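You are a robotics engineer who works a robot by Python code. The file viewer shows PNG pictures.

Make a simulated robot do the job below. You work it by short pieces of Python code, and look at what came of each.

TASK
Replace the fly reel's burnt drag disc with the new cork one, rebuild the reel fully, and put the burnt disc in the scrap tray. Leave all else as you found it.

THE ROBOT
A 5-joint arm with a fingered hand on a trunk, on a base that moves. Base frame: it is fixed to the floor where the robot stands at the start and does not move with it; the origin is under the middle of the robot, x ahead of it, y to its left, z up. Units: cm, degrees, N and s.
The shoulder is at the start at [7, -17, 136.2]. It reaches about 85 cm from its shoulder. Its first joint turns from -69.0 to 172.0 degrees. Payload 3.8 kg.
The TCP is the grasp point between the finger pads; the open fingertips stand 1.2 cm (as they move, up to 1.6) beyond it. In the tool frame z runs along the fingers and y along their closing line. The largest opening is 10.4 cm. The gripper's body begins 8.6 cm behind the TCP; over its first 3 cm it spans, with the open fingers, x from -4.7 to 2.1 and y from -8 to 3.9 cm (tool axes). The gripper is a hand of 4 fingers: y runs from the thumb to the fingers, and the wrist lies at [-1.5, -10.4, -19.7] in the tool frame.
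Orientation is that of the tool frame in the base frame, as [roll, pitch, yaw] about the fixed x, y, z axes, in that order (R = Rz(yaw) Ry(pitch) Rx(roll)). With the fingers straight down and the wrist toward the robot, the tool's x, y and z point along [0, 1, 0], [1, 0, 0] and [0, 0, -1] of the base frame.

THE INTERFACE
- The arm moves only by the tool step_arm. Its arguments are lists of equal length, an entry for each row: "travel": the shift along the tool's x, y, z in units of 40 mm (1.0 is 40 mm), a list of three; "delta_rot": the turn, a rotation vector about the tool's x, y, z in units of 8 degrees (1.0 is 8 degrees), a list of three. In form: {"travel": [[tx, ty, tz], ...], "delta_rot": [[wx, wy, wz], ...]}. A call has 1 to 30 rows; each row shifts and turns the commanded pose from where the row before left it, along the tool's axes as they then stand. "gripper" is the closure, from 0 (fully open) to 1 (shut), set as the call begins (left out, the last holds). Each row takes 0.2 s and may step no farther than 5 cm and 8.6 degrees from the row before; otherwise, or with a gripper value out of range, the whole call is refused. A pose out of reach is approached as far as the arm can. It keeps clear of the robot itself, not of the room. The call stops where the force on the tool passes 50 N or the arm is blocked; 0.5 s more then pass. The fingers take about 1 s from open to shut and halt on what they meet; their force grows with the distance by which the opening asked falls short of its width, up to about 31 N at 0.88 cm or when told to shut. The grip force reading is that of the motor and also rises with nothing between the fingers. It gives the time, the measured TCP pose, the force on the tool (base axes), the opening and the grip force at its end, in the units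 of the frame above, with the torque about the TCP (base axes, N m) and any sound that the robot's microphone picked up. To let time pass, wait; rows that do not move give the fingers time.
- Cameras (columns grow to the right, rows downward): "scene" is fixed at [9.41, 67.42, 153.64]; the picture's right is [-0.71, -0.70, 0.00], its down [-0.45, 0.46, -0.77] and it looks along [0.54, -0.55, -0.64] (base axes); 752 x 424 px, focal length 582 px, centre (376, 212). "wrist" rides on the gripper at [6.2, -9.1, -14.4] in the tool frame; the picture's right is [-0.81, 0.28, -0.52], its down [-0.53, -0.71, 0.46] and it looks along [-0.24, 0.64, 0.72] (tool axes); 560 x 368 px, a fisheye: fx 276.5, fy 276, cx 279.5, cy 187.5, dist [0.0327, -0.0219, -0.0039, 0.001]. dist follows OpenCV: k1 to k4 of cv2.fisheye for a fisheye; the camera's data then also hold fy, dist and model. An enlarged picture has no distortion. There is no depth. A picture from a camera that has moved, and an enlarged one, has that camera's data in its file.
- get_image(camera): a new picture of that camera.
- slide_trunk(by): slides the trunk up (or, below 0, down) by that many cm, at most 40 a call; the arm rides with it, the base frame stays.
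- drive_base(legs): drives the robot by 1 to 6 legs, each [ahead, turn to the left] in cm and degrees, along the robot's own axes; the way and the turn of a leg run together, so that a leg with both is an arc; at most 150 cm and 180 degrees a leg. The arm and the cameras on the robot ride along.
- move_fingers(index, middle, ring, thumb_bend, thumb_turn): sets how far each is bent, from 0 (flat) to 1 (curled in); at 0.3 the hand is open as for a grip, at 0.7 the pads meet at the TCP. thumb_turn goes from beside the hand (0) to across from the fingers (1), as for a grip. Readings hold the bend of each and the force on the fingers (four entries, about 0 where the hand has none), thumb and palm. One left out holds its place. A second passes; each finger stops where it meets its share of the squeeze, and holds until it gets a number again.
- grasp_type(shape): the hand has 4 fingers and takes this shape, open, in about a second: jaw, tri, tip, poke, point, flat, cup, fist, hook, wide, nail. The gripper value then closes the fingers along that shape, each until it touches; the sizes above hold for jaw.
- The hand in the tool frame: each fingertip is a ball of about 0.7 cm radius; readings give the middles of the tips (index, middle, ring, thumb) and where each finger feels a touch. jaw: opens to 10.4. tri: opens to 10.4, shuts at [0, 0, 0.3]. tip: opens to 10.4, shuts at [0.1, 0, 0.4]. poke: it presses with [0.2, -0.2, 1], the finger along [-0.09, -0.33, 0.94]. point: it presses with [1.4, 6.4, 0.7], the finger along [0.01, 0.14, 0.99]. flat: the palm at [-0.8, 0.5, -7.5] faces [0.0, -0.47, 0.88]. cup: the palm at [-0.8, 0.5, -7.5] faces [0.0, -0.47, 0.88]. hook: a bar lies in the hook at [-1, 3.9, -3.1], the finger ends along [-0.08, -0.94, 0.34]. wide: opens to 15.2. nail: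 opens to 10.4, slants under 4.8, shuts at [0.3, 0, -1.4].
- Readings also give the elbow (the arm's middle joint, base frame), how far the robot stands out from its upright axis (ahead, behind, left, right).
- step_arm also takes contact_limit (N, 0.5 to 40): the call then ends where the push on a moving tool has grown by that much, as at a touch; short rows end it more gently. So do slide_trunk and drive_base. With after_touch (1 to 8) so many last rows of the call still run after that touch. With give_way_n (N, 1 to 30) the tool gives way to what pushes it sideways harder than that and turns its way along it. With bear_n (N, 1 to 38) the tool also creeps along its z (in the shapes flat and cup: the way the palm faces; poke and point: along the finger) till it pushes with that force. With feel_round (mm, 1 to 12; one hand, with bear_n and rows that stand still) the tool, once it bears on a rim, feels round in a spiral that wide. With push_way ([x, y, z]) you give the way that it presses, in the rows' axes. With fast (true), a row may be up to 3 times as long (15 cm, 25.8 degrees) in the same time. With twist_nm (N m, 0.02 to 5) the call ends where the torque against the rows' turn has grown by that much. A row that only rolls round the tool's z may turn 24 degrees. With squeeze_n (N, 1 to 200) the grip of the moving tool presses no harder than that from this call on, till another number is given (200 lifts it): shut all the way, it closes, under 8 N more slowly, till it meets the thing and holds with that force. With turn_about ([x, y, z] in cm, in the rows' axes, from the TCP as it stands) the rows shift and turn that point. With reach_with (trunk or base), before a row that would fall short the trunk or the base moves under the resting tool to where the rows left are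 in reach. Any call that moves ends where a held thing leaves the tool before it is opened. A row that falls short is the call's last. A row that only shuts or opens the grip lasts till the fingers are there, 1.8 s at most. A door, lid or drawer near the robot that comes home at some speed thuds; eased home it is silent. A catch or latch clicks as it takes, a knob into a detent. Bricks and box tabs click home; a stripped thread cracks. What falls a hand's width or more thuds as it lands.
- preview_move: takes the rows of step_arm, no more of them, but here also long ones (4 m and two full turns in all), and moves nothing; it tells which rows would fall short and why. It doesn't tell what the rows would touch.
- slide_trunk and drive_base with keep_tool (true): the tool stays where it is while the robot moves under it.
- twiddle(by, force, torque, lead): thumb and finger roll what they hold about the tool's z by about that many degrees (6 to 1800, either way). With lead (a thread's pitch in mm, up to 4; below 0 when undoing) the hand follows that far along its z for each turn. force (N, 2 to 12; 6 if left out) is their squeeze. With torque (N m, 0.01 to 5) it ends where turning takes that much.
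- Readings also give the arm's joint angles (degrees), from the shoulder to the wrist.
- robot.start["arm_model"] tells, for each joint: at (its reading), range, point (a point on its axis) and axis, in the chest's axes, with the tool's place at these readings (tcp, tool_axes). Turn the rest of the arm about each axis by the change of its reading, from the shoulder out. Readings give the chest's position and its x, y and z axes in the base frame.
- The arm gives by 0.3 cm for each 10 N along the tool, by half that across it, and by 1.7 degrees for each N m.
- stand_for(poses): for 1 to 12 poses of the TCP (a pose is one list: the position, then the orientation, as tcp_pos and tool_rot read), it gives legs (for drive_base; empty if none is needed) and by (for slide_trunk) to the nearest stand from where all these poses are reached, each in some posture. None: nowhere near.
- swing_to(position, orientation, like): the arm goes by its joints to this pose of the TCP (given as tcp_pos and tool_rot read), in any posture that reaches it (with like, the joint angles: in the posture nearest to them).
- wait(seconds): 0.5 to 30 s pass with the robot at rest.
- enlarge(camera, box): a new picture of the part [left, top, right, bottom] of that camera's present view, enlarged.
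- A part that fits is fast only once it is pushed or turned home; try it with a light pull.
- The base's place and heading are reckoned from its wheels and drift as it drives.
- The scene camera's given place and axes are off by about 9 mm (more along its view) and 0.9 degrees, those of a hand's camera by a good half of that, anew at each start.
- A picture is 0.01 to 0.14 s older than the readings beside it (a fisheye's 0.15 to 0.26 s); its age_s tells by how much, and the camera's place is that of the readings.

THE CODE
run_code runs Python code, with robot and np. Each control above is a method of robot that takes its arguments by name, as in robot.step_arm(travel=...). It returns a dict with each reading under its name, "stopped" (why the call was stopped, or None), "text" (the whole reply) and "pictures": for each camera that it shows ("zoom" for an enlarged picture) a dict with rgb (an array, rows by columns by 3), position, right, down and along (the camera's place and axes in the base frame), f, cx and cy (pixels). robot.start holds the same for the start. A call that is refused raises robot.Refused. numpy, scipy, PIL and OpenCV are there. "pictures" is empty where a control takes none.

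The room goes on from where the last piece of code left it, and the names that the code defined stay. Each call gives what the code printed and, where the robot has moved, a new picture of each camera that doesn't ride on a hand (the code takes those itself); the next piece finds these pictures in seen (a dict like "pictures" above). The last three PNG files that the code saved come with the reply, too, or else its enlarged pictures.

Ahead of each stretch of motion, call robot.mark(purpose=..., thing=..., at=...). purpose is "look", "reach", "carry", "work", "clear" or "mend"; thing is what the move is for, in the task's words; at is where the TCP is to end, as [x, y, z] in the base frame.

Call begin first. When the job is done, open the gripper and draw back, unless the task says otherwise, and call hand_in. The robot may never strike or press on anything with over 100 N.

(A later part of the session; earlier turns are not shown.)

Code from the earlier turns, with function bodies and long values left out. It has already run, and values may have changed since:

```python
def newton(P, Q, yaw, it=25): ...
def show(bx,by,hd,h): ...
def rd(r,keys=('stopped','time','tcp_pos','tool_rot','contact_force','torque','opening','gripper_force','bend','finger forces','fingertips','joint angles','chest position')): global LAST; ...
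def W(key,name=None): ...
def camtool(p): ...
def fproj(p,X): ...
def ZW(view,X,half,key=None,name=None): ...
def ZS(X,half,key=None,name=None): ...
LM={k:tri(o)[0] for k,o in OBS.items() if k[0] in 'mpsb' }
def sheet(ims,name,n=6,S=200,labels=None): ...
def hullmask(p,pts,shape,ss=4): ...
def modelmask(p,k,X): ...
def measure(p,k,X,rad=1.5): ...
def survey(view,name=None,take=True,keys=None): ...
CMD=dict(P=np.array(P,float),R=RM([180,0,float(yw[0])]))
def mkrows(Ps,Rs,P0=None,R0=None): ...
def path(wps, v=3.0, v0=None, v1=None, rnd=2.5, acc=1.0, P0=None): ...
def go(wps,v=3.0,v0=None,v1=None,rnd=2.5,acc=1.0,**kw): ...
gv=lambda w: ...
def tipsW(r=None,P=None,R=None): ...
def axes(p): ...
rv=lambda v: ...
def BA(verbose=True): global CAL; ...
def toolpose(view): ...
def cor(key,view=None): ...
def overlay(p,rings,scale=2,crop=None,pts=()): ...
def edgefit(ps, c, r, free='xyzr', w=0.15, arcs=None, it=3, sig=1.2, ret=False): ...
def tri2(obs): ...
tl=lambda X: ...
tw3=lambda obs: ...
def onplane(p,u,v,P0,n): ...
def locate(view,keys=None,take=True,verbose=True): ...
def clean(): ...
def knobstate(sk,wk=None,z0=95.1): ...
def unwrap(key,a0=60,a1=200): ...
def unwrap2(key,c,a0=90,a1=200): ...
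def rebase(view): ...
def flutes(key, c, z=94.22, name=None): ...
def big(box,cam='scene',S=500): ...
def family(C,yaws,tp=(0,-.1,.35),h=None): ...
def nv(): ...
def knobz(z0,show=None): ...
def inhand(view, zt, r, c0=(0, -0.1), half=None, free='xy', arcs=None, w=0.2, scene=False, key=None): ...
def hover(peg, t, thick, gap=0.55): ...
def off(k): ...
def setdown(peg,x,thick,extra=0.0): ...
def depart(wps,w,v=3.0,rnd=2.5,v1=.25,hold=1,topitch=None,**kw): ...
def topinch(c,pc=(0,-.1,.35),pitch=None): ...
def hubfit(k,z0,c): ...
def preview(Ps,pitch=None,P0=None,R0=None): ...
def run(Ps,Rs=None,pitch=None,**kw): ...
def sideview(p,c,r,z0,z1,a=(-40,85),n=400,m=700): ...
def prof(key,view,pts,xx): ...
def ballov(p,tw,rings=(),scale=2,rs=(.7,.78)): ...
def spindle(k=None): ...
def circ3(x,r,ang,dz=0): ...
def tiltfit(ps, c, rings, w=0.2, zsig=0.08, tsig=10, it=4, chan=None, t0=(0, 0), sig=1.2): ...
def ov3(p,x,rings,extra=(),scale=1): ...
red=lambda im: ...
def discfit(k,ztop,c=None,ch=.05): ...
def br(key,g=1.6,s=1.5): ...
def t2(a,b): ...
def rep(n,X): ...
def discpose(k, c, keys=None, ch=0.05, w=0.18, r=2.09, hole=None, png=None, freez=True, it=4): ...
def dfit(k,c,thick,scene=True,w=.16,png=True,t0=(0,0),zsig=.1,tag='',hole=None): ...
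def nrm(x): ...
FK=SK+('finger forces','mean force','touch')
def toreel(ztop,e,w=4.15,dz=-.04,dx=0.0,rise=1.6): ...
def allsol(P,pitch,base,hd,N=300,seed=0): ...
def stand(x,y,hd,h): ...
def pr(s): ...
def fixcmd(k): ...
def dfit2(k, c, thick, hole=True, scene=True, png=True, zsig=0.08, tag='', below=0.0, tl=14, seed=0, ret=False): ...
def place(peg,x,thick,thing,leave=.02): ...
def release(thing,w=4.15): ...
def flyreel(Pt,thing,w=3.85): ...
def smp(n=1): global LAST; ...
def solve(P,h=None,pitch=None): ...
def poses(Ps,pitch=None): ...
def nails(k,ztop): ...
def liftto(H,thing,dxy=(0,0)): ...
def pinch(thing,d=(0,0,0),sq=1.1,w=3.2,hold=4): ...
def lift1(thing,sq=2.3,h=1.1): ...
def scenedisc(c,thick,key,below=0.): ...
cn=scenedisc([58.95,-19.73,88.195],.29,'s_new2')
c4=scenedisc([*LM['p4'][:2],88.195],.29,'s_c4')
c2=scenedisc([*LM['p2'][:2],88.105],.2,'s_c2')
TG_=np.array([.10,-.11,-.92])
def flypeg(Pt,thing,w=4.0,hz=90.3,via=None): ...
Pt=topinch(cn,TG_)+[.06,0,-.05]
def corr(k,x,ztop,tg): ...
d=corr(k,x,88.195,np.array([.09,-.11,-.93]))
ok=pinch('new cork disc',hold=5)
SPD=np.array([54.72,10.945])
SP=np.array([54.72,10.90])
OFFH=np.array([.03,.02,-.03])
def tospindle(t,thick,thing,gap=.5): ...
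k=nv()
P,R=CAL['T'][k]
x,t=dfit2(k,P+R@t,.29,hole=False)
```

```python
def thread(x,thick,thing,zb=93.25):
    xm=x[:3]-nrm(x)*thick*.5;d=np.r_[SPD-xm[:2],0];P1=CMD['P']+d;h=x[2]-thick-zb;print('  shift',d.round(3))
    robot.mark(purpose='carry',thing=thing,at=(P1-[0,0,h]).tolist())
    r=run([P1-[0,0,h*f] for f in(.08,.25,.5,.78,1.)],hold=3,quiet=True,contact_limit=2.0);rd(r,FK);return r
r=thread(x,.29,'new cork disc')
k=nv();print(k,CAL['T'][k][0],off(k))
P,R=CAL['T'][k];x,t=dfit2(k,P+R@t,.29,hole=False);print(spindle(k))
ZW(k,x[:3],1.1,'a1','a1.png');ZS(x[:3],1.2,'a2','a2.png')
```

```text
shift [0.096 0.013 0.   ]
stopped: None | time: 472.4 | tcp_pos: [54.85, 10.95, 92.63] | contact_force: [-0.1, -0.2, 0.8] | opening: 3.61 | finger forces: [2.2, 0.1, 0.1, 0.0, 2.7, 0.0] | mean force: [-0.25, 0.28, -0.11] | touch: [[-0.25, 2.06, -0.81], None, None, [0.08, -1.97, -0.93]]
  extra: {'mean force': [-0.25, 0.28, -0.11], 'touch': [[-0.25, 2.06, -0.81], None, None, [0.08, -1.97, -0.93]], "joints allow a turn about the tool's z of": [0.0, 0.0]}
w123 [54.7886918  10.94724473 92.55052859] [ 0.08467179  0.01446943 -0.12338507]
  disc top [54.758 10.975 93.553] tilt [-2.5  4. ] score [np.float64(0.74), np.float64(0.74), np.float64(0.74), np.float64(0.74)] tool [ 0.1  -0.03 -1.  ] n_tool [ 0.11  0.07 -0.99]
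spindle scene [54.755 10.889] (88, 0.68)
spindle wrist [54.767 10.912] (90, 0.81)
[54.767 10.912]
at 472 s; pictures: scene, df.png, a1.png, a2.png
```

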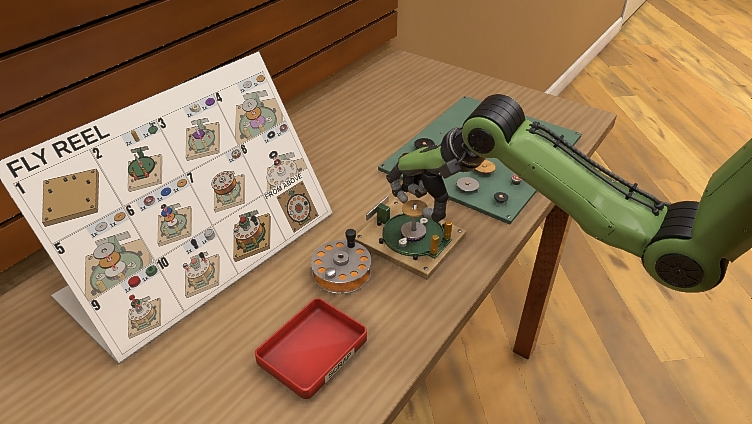

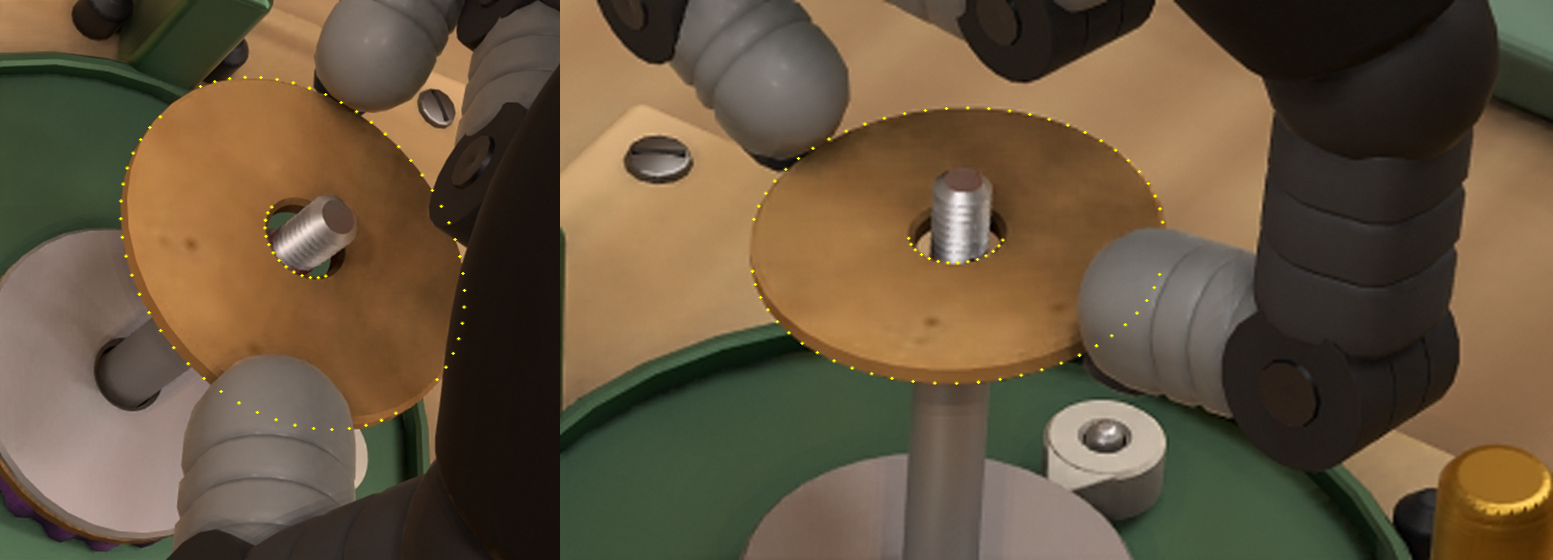

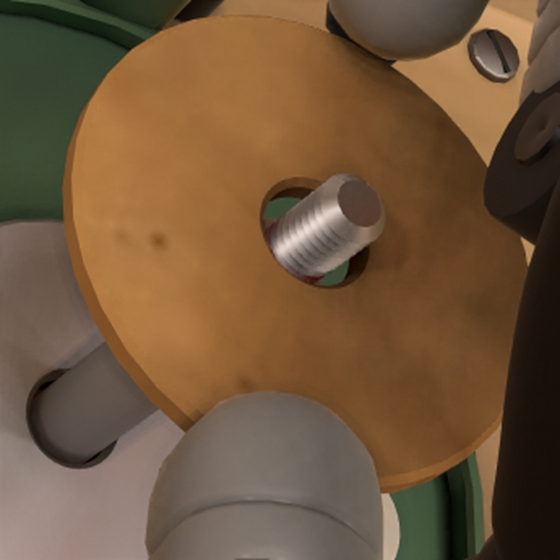

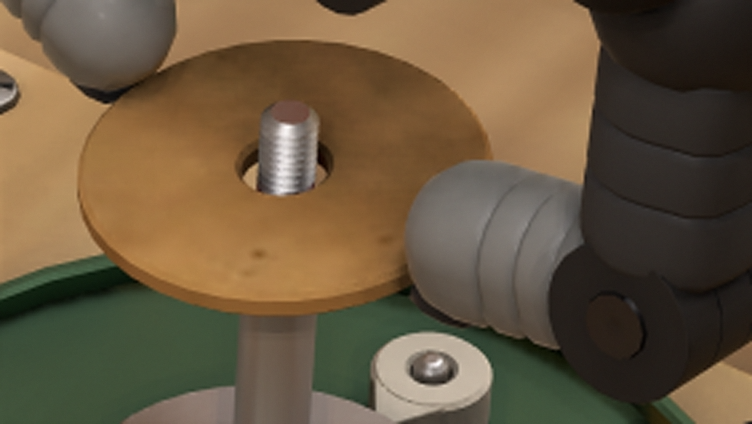

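```python
SPD=np.array([54.745,10.93]);SP=np.array([54.74,10.90])
def slide(k,t,ztop,thing,d=(0,0),lim=3.0):
    P,R=CAL['T'][k];h=(P+R@t)[2]-ztop;P1=CMD['P']+[*d,0]
    robot.mark(purpose='carry',thing=thing,at=(P1-[0,0,h]).tolist())
    zs=np.r_[.1,.3,.55,.85,np.arange(1.25,h-.45,.5),h-.25,h-.08,h]
    r=run([P1-[0,0,z] for z in zs],hold=3,quiet=True,contact_limit=lim);rd(r,FK);return r
r=slide(k,t,88.87+.29+.25,'new cork disc',(-.01,-.04))
k=nv();print(k,CAL['T'][k][0],off(k))
P,R=CAL['T'][k];x,t=dfit2(k,P+R@t,.29,hole=False)
```

```text
stopped: None | time: 475.6 | tcp_pos: [54.78, 10.87, 88.46] | contact_force: [-0.1, -0.9, 0.6] | opening: 3.58 | finger forces: [2.5, 0.0, 0.0, 0.0, 3.4, 0.0] | mean force: [-0.1, 0.28, -0.03] | touch: [[-0.35, 2.14, -0.8], None, None, [0.16, -1.99, -0.93]]
  extra: {'mean force': [-0.1, 0.28, -0.03], 'touch': [[-0.35, 2.14, -0.8], None, None, [0.16, -1.99, -0.93]], "joints allow a turn about the tool's z of": [0.0, 0.0]}
w124 [54.85836835 10.8573416  88.3871326 ] [ 0.00499523  0.06437255 -0.1033475 ]
  disc top [54.797 10.921 89.448] tilt [2.4 3.8] score [np.float64(0.72), np.float64(0.72), np.float64(0.72), np.float64(0.72)] tool [ 0.14 -0.06 -1.05] n_tool [ 0.03  0.07 -1.  ]
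at 476 s; pictures: scene, df.png
```

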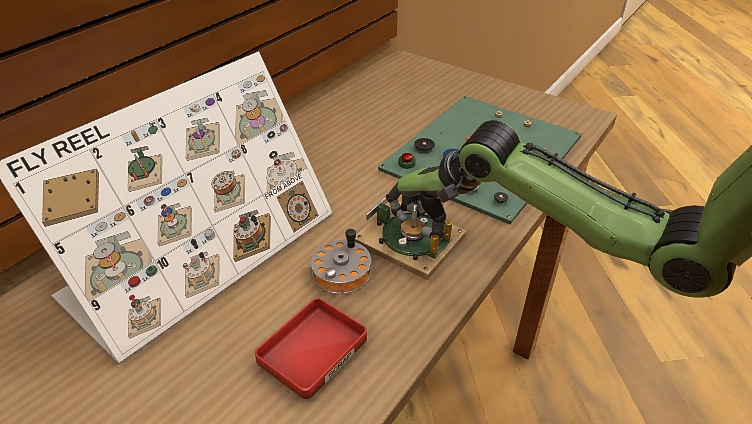

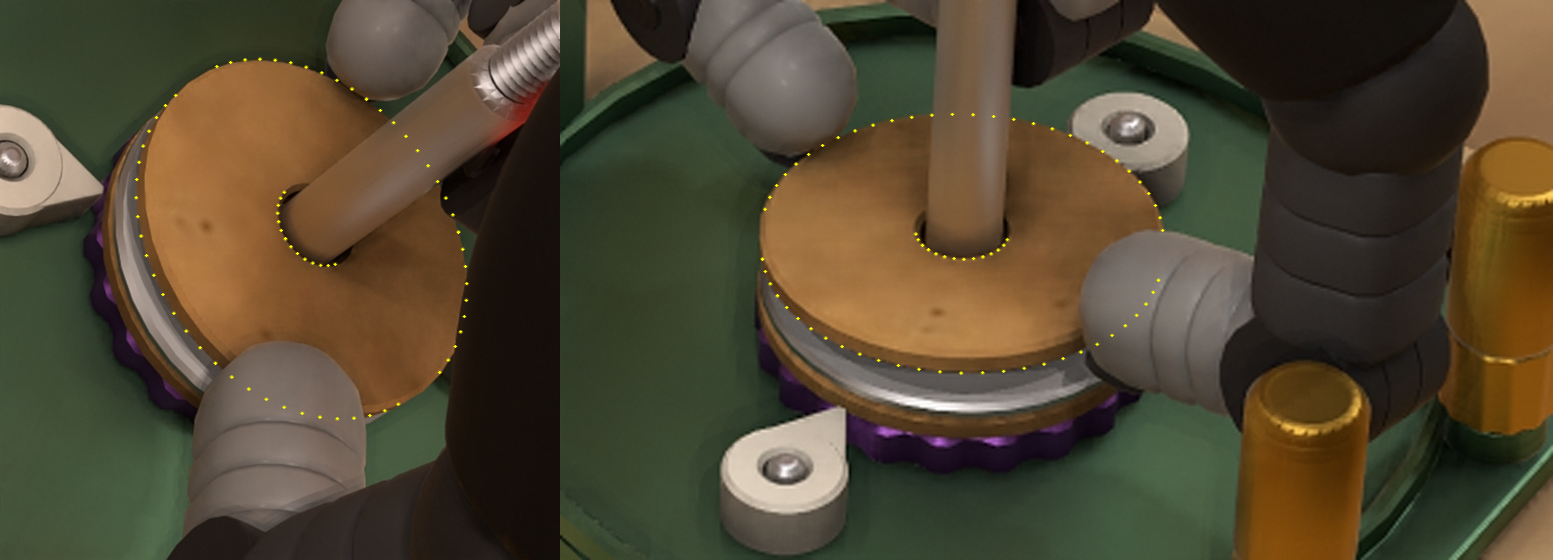

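```python
def letgo(thing,w=4.05):
    P0=CMD['P'].copy();robot.mark(purpose='clear',thing=thing,at=(P0+[0,0,4]).tolist())
    r=run([P0],hold=2,gripper=gv(w),quiet=True);rd(r,FK);return r
r=letgo('new cork disc')
k=nv();x,t=dfit2(k,[*SPD,89.16],.29,below=.48,hole=False,tl=6)
def fromreel(Pt,thing,w=4.0):
    P0=CMD['P'].copy();robot.mark(purpose='reach',thing=thing,at=Pt.tolist())
    wps=[P0+[0,-.06,1.0],np.r_[P0[0],P0[1]-.15,92.8],[P0[0]+.3*(Pt[0]-P0[0]),P0[1]-8.5,92.8],np.r_[Pt[:2],90.0],Pt]
    Ps=path(wps,v=3.0,v0=.35,v1=.12,rnd=[.5,1.3,4,2],acc=.5)
    r=run(Ps,hold=3,gripper=gv(w),quiet=True);rd(r,FK);return r
if abs(x[2]-89.16)<.1 and np.abs(x[3:]).max()<2.5:
    Pt=topinch(c2,[.08,-.11,-.92])+[.04,-.04,-.08]
    r=fromreel(Pt,'steel drag disc',4.05)
    k=nv();print(k,CAL['T'][k][0],off(k))
    x,t=dfit2(k,c2,.2,hole=False,tl=2,zsig=.05)
    ZS([*SP,89.3],3.5,'a2','a2.png')
```

```text
stopped: None | time: 476.9 | tcp_pos: [54.78, 10.86, 88.46] | contact_force: [0.3, 0.7, -0.5] | opening: 4.04 | finger forces: [0.1, 0.0, 0.0, 0.0, 0.0, 0.1] | mean force: [-0.19, 0.1, 0.08]
  extra: {'mean force': [-0.19, 0.1, 0.08], "joints allow a turn about the tool's z of": [0.0, 0.0]}
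  disc top [54.781 10.927 89.183] tilt [-0.1 -0.1] score [np.float64(0.79), np.float64(0.79), np.float64(0.79), np.float64(0.79)] tool [ 0.13 -0.08 -0.78] n_tool [ 0.07 -0.   -1.  ]
stopped: None | time: 480.4 | tcp_pos: [56.75, -6.58, 87.16] | contact_force: [0.3, 0.0, 0.4] | opening: 4.04 | finger forces: [0.1, 0.0, 0.1, 0.0, 0.1, 0.0] | mean force: [0.07, -0.1, 0.06]
  extra: {'mean force': [0.07, -0.1, 0.06], "joints allow a turn about the tool's z of": [0.0, 0.0]}
w126 [56.76651261 -6.50177581 87.18833888] [ 0.06700236  0.03347061 -0.08664964]
  disc top [56.657 -6.352 88.083] tilt [ 0.3 -0. ] score [np.float64(0.73), np.float64(0.73), np.float64(0.73), np.float64(0.73)] tool [ 0.13 -0.17 -0.89] n_tool [ 0.06  0.   -1.  ]
at 480 s; pictures: scene, df.png, a2.png
```

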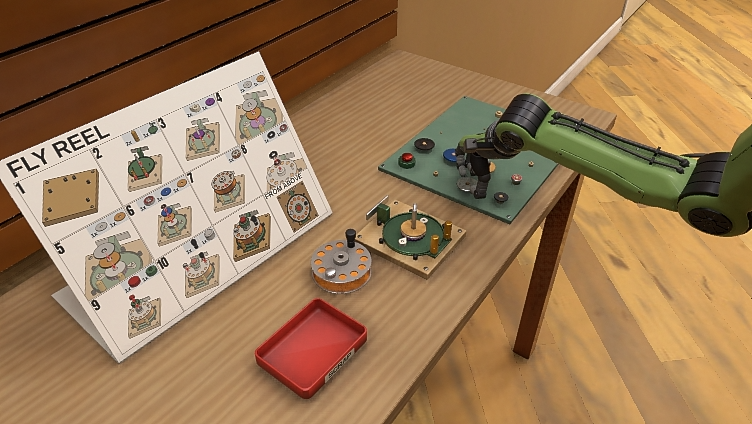

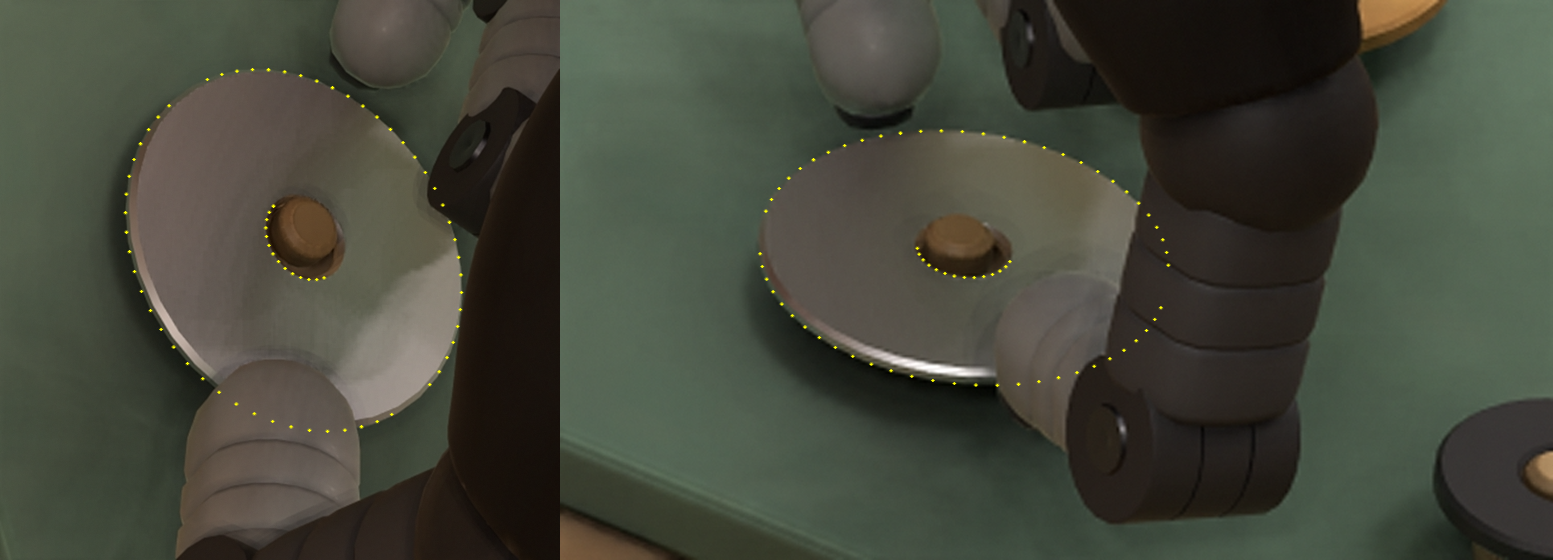

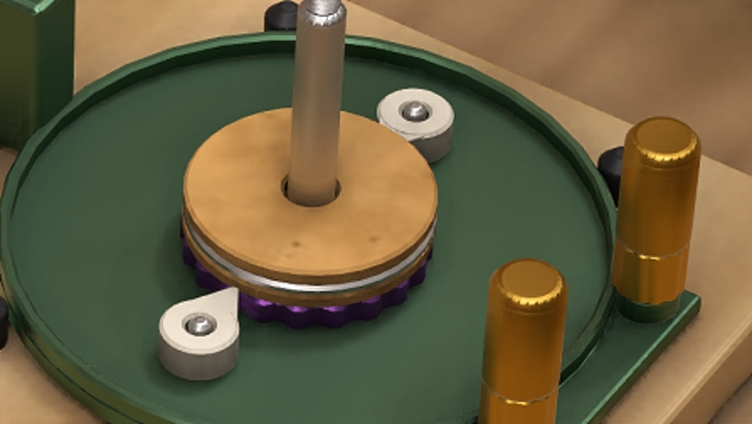

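```python
d=corr(k,x,88.105,np.array([.05,-.11,-.925]))
r=run([CMD['P']+d],hold=1,quiet=True)
ok=pinch('steel drag disc',hold=5,sq=1.3)
k=nv();print(k,CAL['T'][k][0],off(k))
if ok:
    r=lift1('steel drag disc',h=.9,sq=3)
    k=nv();print(k,CAL['T'][k][0],off(k))
P,R=CAL['T'][k];x,t=dfit2(k,P+R@np.array([.06,-.12,-.9]),.2,hole=ok)
```

```text
corr [-0.015  0.119 -0.009]
stopped: None | time: 482.5 | tcp_pos: [56.78, -6.39, 87.2] | contact_force: [0.1, -0.3, 0.2] | opening: 3.49 | finger forces: [1.7, 0.0, 0.0, 0.1, 1.3, 0.1] | mean force: [0.38, -0.14, 0.43] | touch: [[-0.31, 2.02, -0.75], None, None, [-0.19, -2.12, -0.7]] | gripper_force: 1.2
  extra: {'mean force': [0.38, -0.14, 0.43], 'touch': [[-0.31, 2.02, -0.75], None, None, [-0.19, -2.12, -0.7]], "joints allow a turn about the tool's z of": [0.0, 0.0]}
w127 [56.70416084 -6.31204169 87.28412082] [ 0.11398473 -0.03679194 -0.19188436]
stopped: None | time: 484.8 | tcp_pos: [56.74, -6.43, 88.03] | contact_force: [-0.6, 0.3, 0.3] | opening: 3.47 | finger forces: [3.3, 0.0, 0.0, 0.0, 3.3, 0.0] | mean force: [-0.02, -0.09, -0.19] | touch: [[-0.24, 2.11, -0.76], None, None, [-0.2, -2.02, -0.74]] | gripper_force: 2.5
  extra: {'mean force': [-0.02, -0.09, -0.19], 'touch': [[-0.24, 2.11, -0.76], None, None, [-0.2, -2.02, -0.74]], "joints allow a turn about the tool's z of": [0.0, 0.0]}
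w128 [56.74642093 -6.37651774 88.08381559] [ 0.07172464  0.02768411 -0.09157913]
  disc top [56.727 -6.301 88.863] tilt [-13.9  10.6] score [np.float64(0.6), np.float64(0.6), np.float64(0.6), np.float64(0.6)] tool [ 0.11 -0.05 -0.77] n_tool [ 0.36  0.03 -0.93]
at 485 s; pictures: scene, df.png
```

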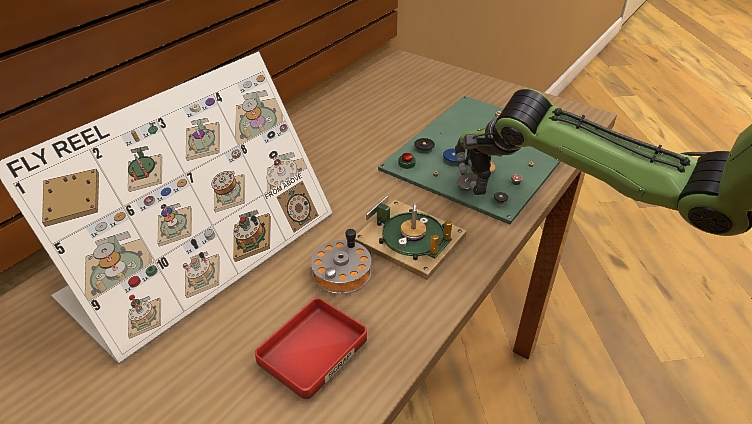

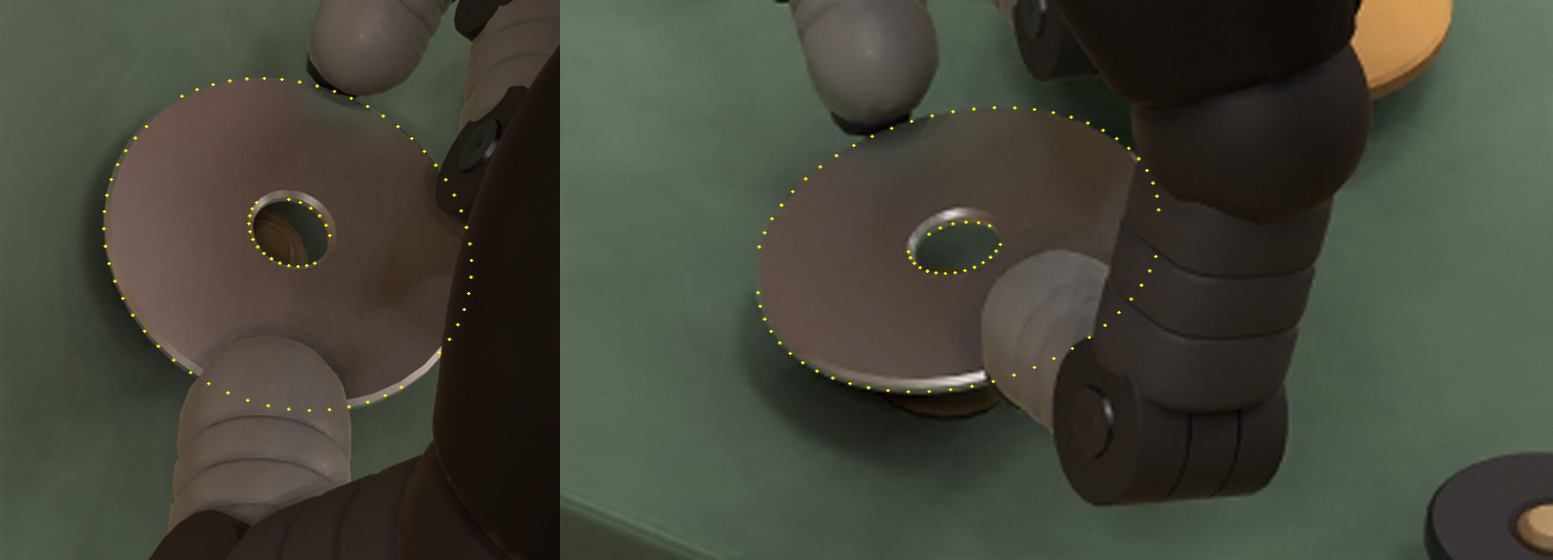

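```python
SPD=np.array([54.765,10.92]);SP=np.array([54.76,10.90]);OFFH=np.array([.09,.04,-.09])
r=tospindle(t,.2,'steel drag disc',gap=.65)
k=nv();print(k,CAL['T'][k][0],off(k))
P,R=CAL['T'][k];x,t=dfit2(k,P+R@t,.2,hole=False,tl=22)
```

```text
stopped: None | time: 487.7 | tcp_pos: [54.84, 10.79, 94.23] | contact_force: [0.3, -0.5, -0.9] | opening: 3.47 | finger forces: [3.2, 0.0, 0.1, 0.0, 3.2, 0.1] | mean force: [-0.17, 0.16, -0.3] | touch: [[-0.2, 2.14, -0.73], None, None, [-0.19, -2.02, -0.76]]
  extra: {'mean force': [-0.17, 0.16, -0.3], 'touch': [[-0.2, 2.14, -0.73], None, None, [-0.19, -2.02, -0.76]], "joints allow a turn about the tool's z of": [0.0, 0.0]}
w129 [54.75402617 10.87678074 94.17603721] [ 0.15312108  0.02593127 -0.01509546]
  disc top [54.717 10.944 94.934] tilt [-20.7   2.3] score [np.float64(0.66), np.float64(0.66), np.float64(0.66), np.float64(0.66)] tool [ 0.12 -0.04 -0.75] n_tool [ 0.42  0.03 -0.91]
at 488 s; pictures: scene, df.png
```

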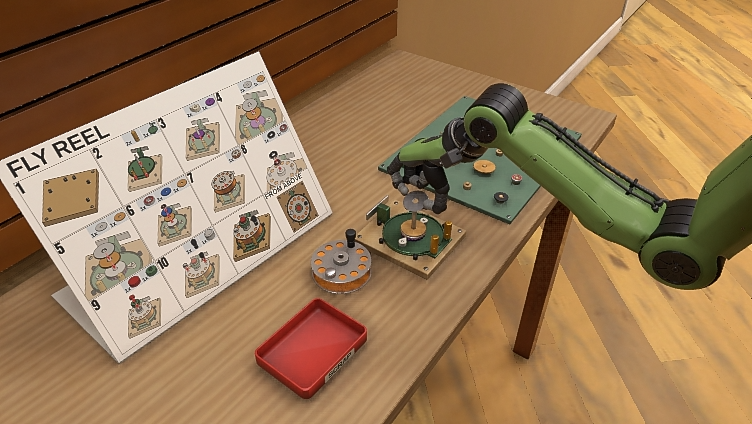

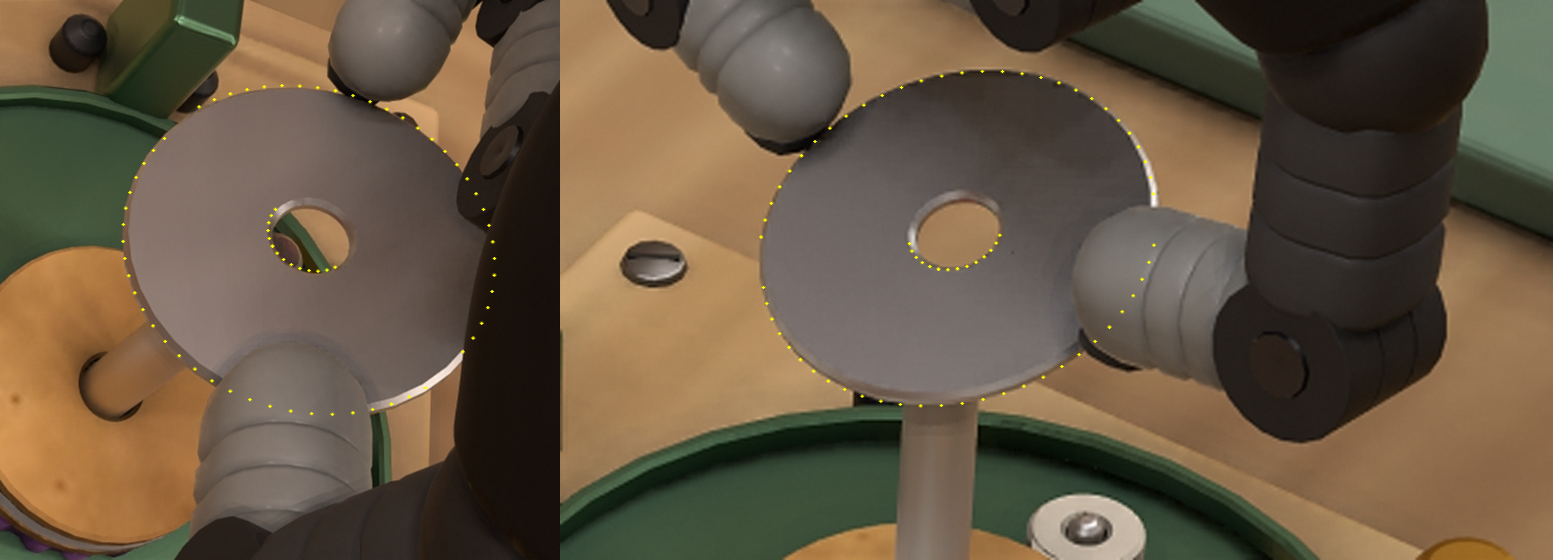

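```python
xm=x[:3]-nrm(x)*.1;d=np.r_[SPD-xm[:2],0]+[0,-.035,0];P1=CMD['P']+d;h=x[2]-92.35;print(d)
robot.mark(purpose='carry',thing='steel drag disc',at=(P1-[0,0,h]).tolist())
r=run([P1-[0,0,z] for z in(.1,.35,.7,1.1,1.45,1.7,1.9,2.1,2.35,h)],hold=3,quiet=True,contact_limit=3.0);rd(r,FK)
k=nv();print(k,CAL['T'][k][0],off(k))
P,R=CAL['T'][k];x,t=dfit2(k,P+R@(t+[0,0,-.05]),.2,hole=False,tl=22)
```

```text
[ 0.05160246 -0.02355751  0.        ]
!! stopped in row 10: the force on the tool changed by as much as was asked; the commanded pose now lies on the row's line, as far along as the tool got []
stopped: stopped in row 10: the force on the tool changed by as much as was asked; the commanded pose now lies on the row's line, as far along as the tool got | time: 490.2 | tcp_pos: [54.76, 10.78, 92.16] | contact_force: [-0.1, -0.1, 0.1] | opening: 3.41 | finger forces: [2.3, 0.0, 0.1, 0.0, 2.4, 0.0] | touch: [[-0.36, 2.0, -0.75], None, None, [-0.12, -2.06, -0.64]]
  extra: {'touch': [[-0.36, 2.0, -0.75], None, None, [-0.12, -2.06, -0.64]], "joints allow a turn about the tool's z of": [0.0, 0.0], 'stopped in row 10': "the force on the tool changed by as much as was asked; the commanded pose now lies on the row's line, as far along as the tool got"}
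w130 [54.89543668 10.85321865 92.05197137] [ 0.06331302  0.02593585 -0.47467385]
  disc top [54.789 10.96  92.951] tilt [-8.8  2.2] score [np.float64(0.71), np.float64(0.71), np.float64(0.71), np.float64(0.71)] tool [ 0.17 -0.11 -0.89] n_tool [ 0.23  0.04 -0.97]
at 490 s; pictures: scene, df.png
```

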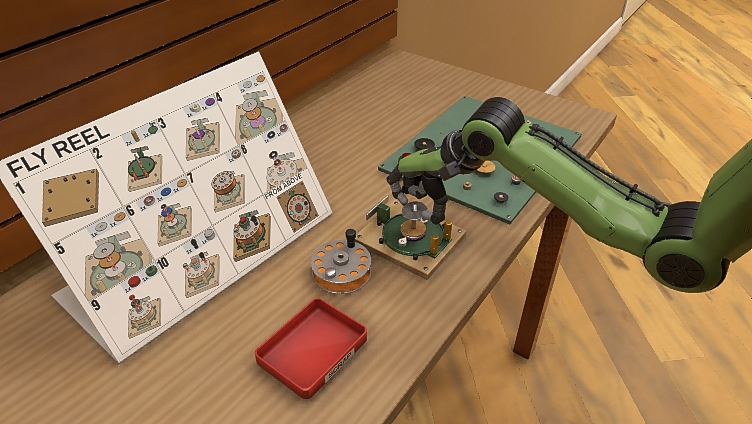

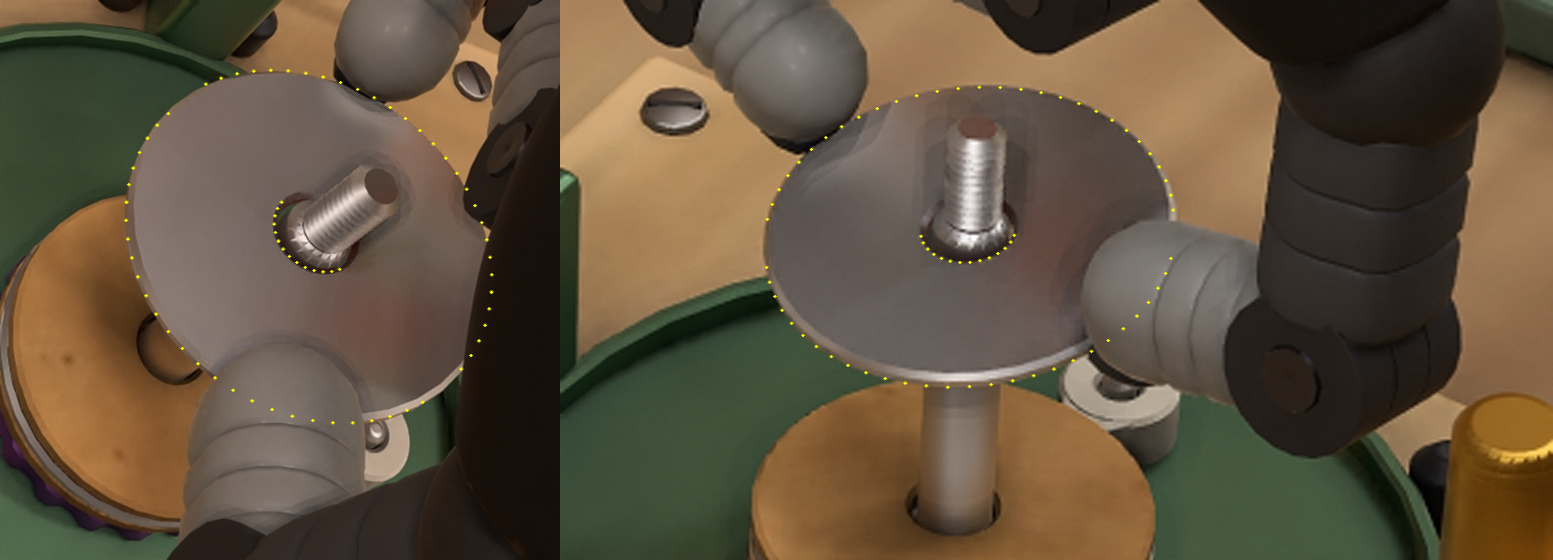

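```python
print(spindle(k))
CMD['P']=CAL['T'][k][0]+np.array([.06,.025,-.04])
r=slide(k,t,89.18+.2+.25,'steel drag disc',(-.03,-.01))
k=nv();print(k,CAL['T'][k][0],off(k))
P,R=CAL['T'][k];x,t=dfit2(k,P+R@t,.2,hole=False)
```

```text
spindle scene [54.831 10.855] (86, 0.69)
spindle wrist [54.803 10.893] (90, 0.97)
[54.803 10.893]
stopped: None | time: 493.2 | tcp_pos: [54.92, 10.86, 88.95] | contact_force: [1.0, -0.3, -0.6] | opening: 3.42 | finger forces: [3.1, 0.0, 0.0, 0.0, 3.2, 0.0] | mean force: [-0.07, 0.13, 0.17] | touch: [[-0.26, 1.97, -0.79], None, None, [-0.23, -2.06, -0.71]]
  extra: {'mean force': [-0.07, 0.13, 0.17], 'touch': [[-0.26, 1.97, -0.79], None, None, [-0.23, -2.06, -0.71]], "joints allow a turn about the tool's z of": [0.0, 0.0]}
w131 [54.89783998 10.85267624 88.8695323 ] [ 0.0275967   0.01554241 -0.17894908]
  disc top [54.783 10.891 89.729] tilt [-8.3  1.2] score [np.float64(0.75), np.float64(0.75), np.float64(0.75), np.float64(0.75)] tool [ 0.1  -0.11 -0.85] n_tool [ 0.22  0.02 -0.98]
at 493 s; pictures: scene, df.png
```

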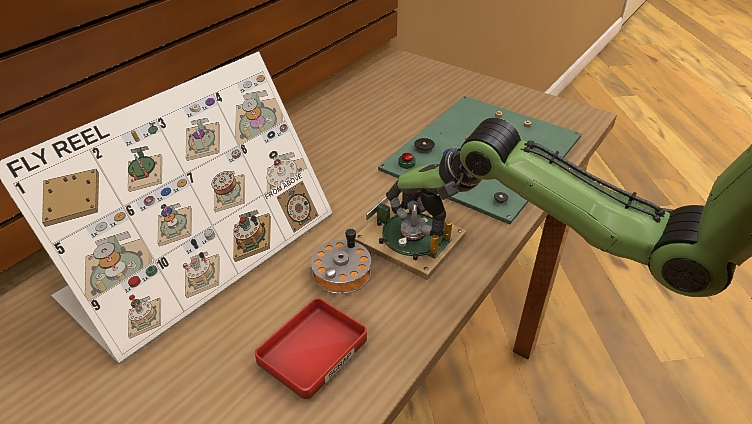

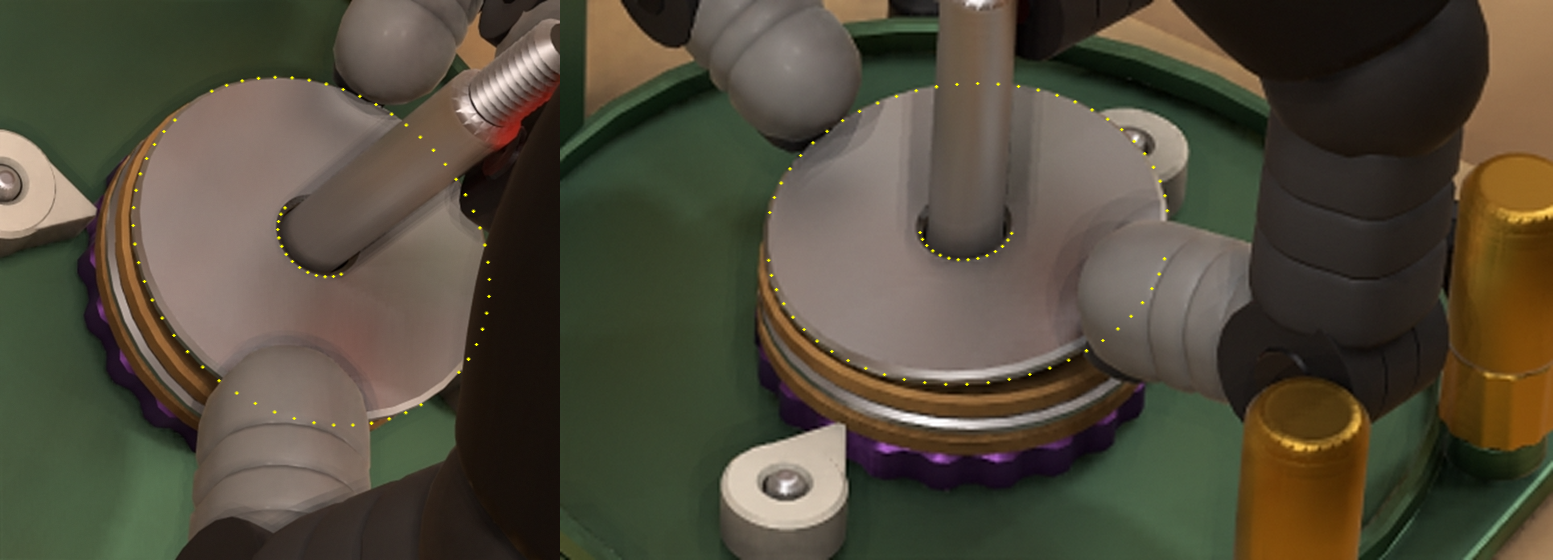

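```python
CMD['P']=CAL['T'][k][0]+np.array([.03,.02,-.05])
r=letgo('steel drag disc')
k=nv();x,t=dfit2(k,[54.79,10.9,89.38],.2,below=.77,hole=False,tl=6,png=False)
if abs(x[2]-89.38)<.1 and np.abs(x[3:]).max()<2.5:
    Pt=topinch(c4,[.07,-.11,-.93])+[.07,0,-.04]
    r=fromreel(Pt,'upper cork disc',4.05)
    k=nv();print(k,CAL['T'][k][0],off(k))
    x,t=dfit2(k,c4,.29,hole=False,tl=2,zsig=.05)
    ZS([*SP,89.3],3.5,'a2','a2.png');print(spindle())
```

```text
stopped: None | time: 494.6 | tcp_pos: [54.93, 10.85, 88.96] | contact_force: [-0.2, -0.5, -0.3] | opening: 4.04 | finger forces: [0.1, 0.1, 0.0, 0.0, 0.0, 0.1] | mean force: [0.14, -0.42, 0.08]
  extra: {'mean force': [0.14, -0.42, 0.08], "joints allow a turn about the tool's z of": [0.0, 0.0]}
  disc top [54.776 10.924 89.386] tilt [-0.3 -0. ] score [np.float64(0.78), np.float64(0.78), np.float64(0.78), np.float64(0.78)] tool [ 0.12 -0.14 -0.5 ] n_tool [ 0.08  0.   -1.  ]
stopped: None | time: 498.5 | tcp_pos: [57.92, -13.02, 87.21] | contact_force: [0.3, 0.5, 1.0] | opening: 4.03 | finger forces: [0.0, 0.0, 0.1, 0.0, 0.0, 0.0] | mean force: [0.36, -0.19, -0.05]
  extra: {'mean force': [0.36, -0.19, -0.05], "joints allow a turn about the tool's z of": [0.0, 0.0]}
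w133 [ 57.85269997 -13.0878741   87.19959921] [ 0.1116868  -0.00450114  0.02279334]
  disc top [ 57.804 -12.998  88.207] tilt [0.3 0.3] score [np.float64(0.69), np.float64(0.69), np.float64(0.69), np.float64(0.69)] tool [ 0.1 -0.1 -1. ] n_tool [ 0.07  0.01 -1.  ]
spindle scene [54.811 10.874] (90, 0.74)
[54.811 10.874]
at 499 s; pictures: scene, df.png, a2.png
```

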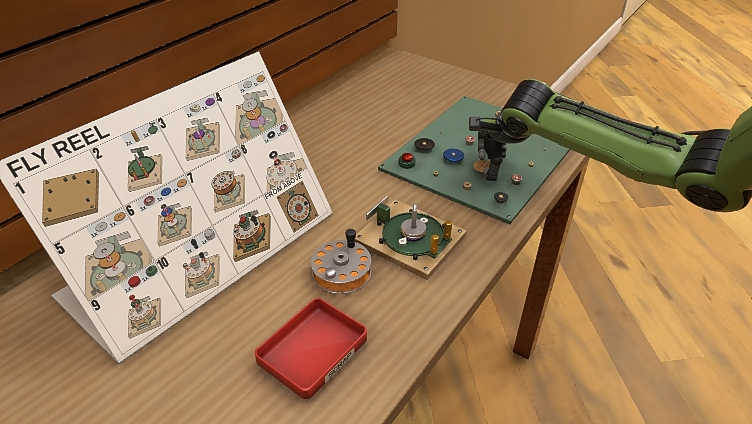

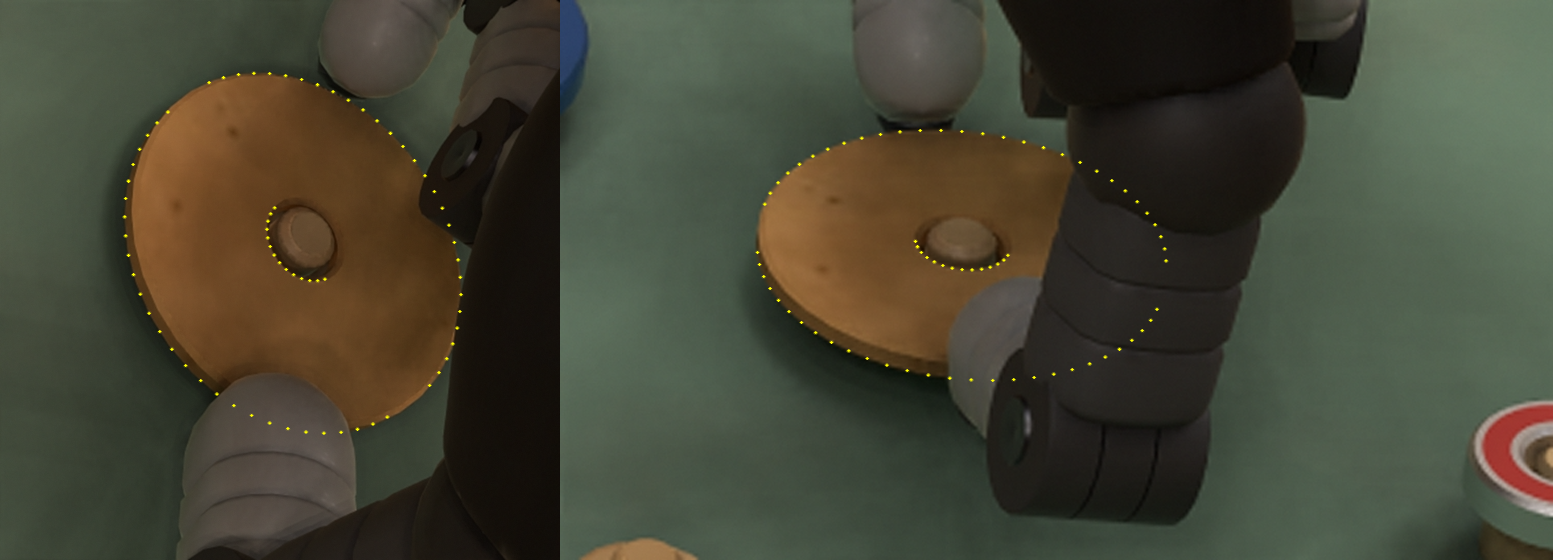

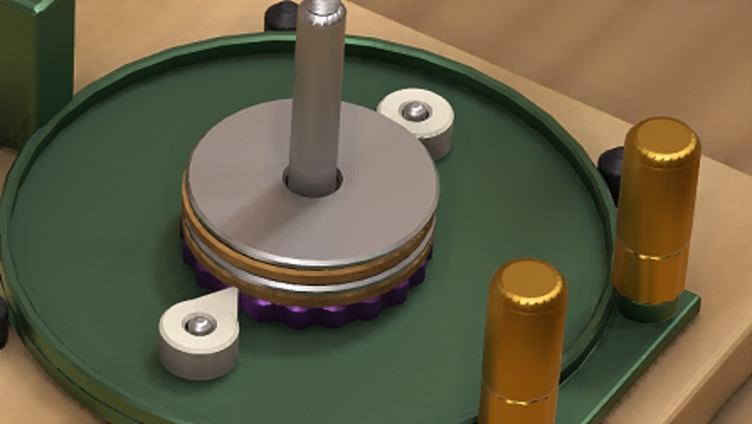

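```python
SPD=np.array([54.795,10.91]);SP=np.array([54.80,10.885]);OFFH=np.array([.11,.03,-.02])
d=corr(k,x,88.195,np.array([.07,-.11,-.945]))
ok=pinch('upper cork disc',d,hold=5)
k=nv();print(k,CAL['T'][k][0],off(k))
if ok:
    r=lift1('upper cork disc',h=.9)
    k=nv();print(k,CAL['T'][k][0],off(k))
P,R=CAL['T'][k];x,t=dfit2(k,P+R@np.array([.08,-.11,-.93]),.29,hole=ok)
if ok and min(r['finger forces'][0],r['finger forces'][4])>1.2 and abs(x[2]-89)<.25:
    r=tospindle(t,.29,'upper cork disc')
    k=nv();print(k,CAL['T'][k][0],off(k))
    P,R=CAL['T'][k];x,t=dfit2(k,P+R@t,.29,hole=False,tl=18)
```

```text
corr [0.03  0.002 0.048]
stopped: None | time: 500.3 | tcp_pos: [57.98, -13.13, 87.27] | contact_force: [-0.4, 0.3, 0.0] | opening: 3.53 | finger forces: [1.6, 0.1, 0.0, 0.0, 1.6, 0.0] | mean force: [0.21, -0.03, 0.17] | touch: [[-0.31, 2.13, -0.67], None, None, [-0.21, -2.08, -0.67]] | gripper_force: 0.8
  extra: {'mean force': [0.21, -0.03, 0.17], 'touch': [[-0.31, 2.13, -0.67], None, None, [-0.21, -2.08, -0.67]], "joints allow a turn about the tool's z of": [0.0, 0.0]}
w134 [ 57.88772606 -13.11103633  87.29250672] [ 0.10660214  0.02067615 -0.02240125]
stopped: None | time: 502.7 | tcp_pos: [57.82, -13.01, 88.19] | contact_force: [-0.7, -0.3, 0.2] | opening: 3.51 | finger forces: [2.5, 0.0, 0.0, 0.0, 2.4, 0.0] | mean force: [0.2, 0.04, -0.05] | touch: [[-0.27, 2.04, -0.73], None, None, [-0.12, -2.0, -0.64]] | gripper_force: 2.2
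  extra: {'mean force': [0.2, 0.04, -0.05], 'touch': [[-0.27, 2.04, -0.73], None, None, [-0.12, -2.0, -0.64]], "joints allow a turn about the tool's z of": [0.0, 0.0]}
w135 [ 57.88662742 -13.07844027  88.20144921] [ 0.10770078 -0.01191991 -0.03134374]
  disc top [ 57.868 -12.939  89.113] tilt [0.5 0.5] score [np.float64(0.68), np.float64(0.68), np.float64(0.68), np.float64(0.68)] tool [ 0.15 -0.11 -0.9 ] n_tool [ 0.07  0.01 -1.  ]
stopped: None | time: 506.0 | tcp_pos: [54.96, 10.86, 94.04] | contact_force: [-1.2, 0.6, 0.5] | opening: 3.51 | finger forces: [2.6, 0.0, 0.1, 0.0, 2.5, 0.1] | mean force: [-0.31, 0.48, -0.22] | touch: [[-0.26, 2.04, -0.84], None, None, [-0.21, -1.95, -0.7]]
  extra: {'mean force': [-0.31, 0.48, -0.22], 'touch': [[-0.26, 2.04, -0.84], None, None, [-0.21, -1.95, -0.7]], "joints allow a turn about the tool's z of": [0.0, 0.0]}
w136 [54.98321264 10.88886734 94.04782331] [ 0.02753876 -0.03926527 -0.0097165 ]
  disc top [54.876 10.99  94.969] tilt [-0.2  0.4] score [np.float64(0.74), np.float64(0.74), np.float64(0.74), np.float64(0.74)] tool [ 0.16 -0.1  -0.91] n_tool [ 0.07  0.01 -1.  ]
at 506 s; pictures: scene, df.png
```

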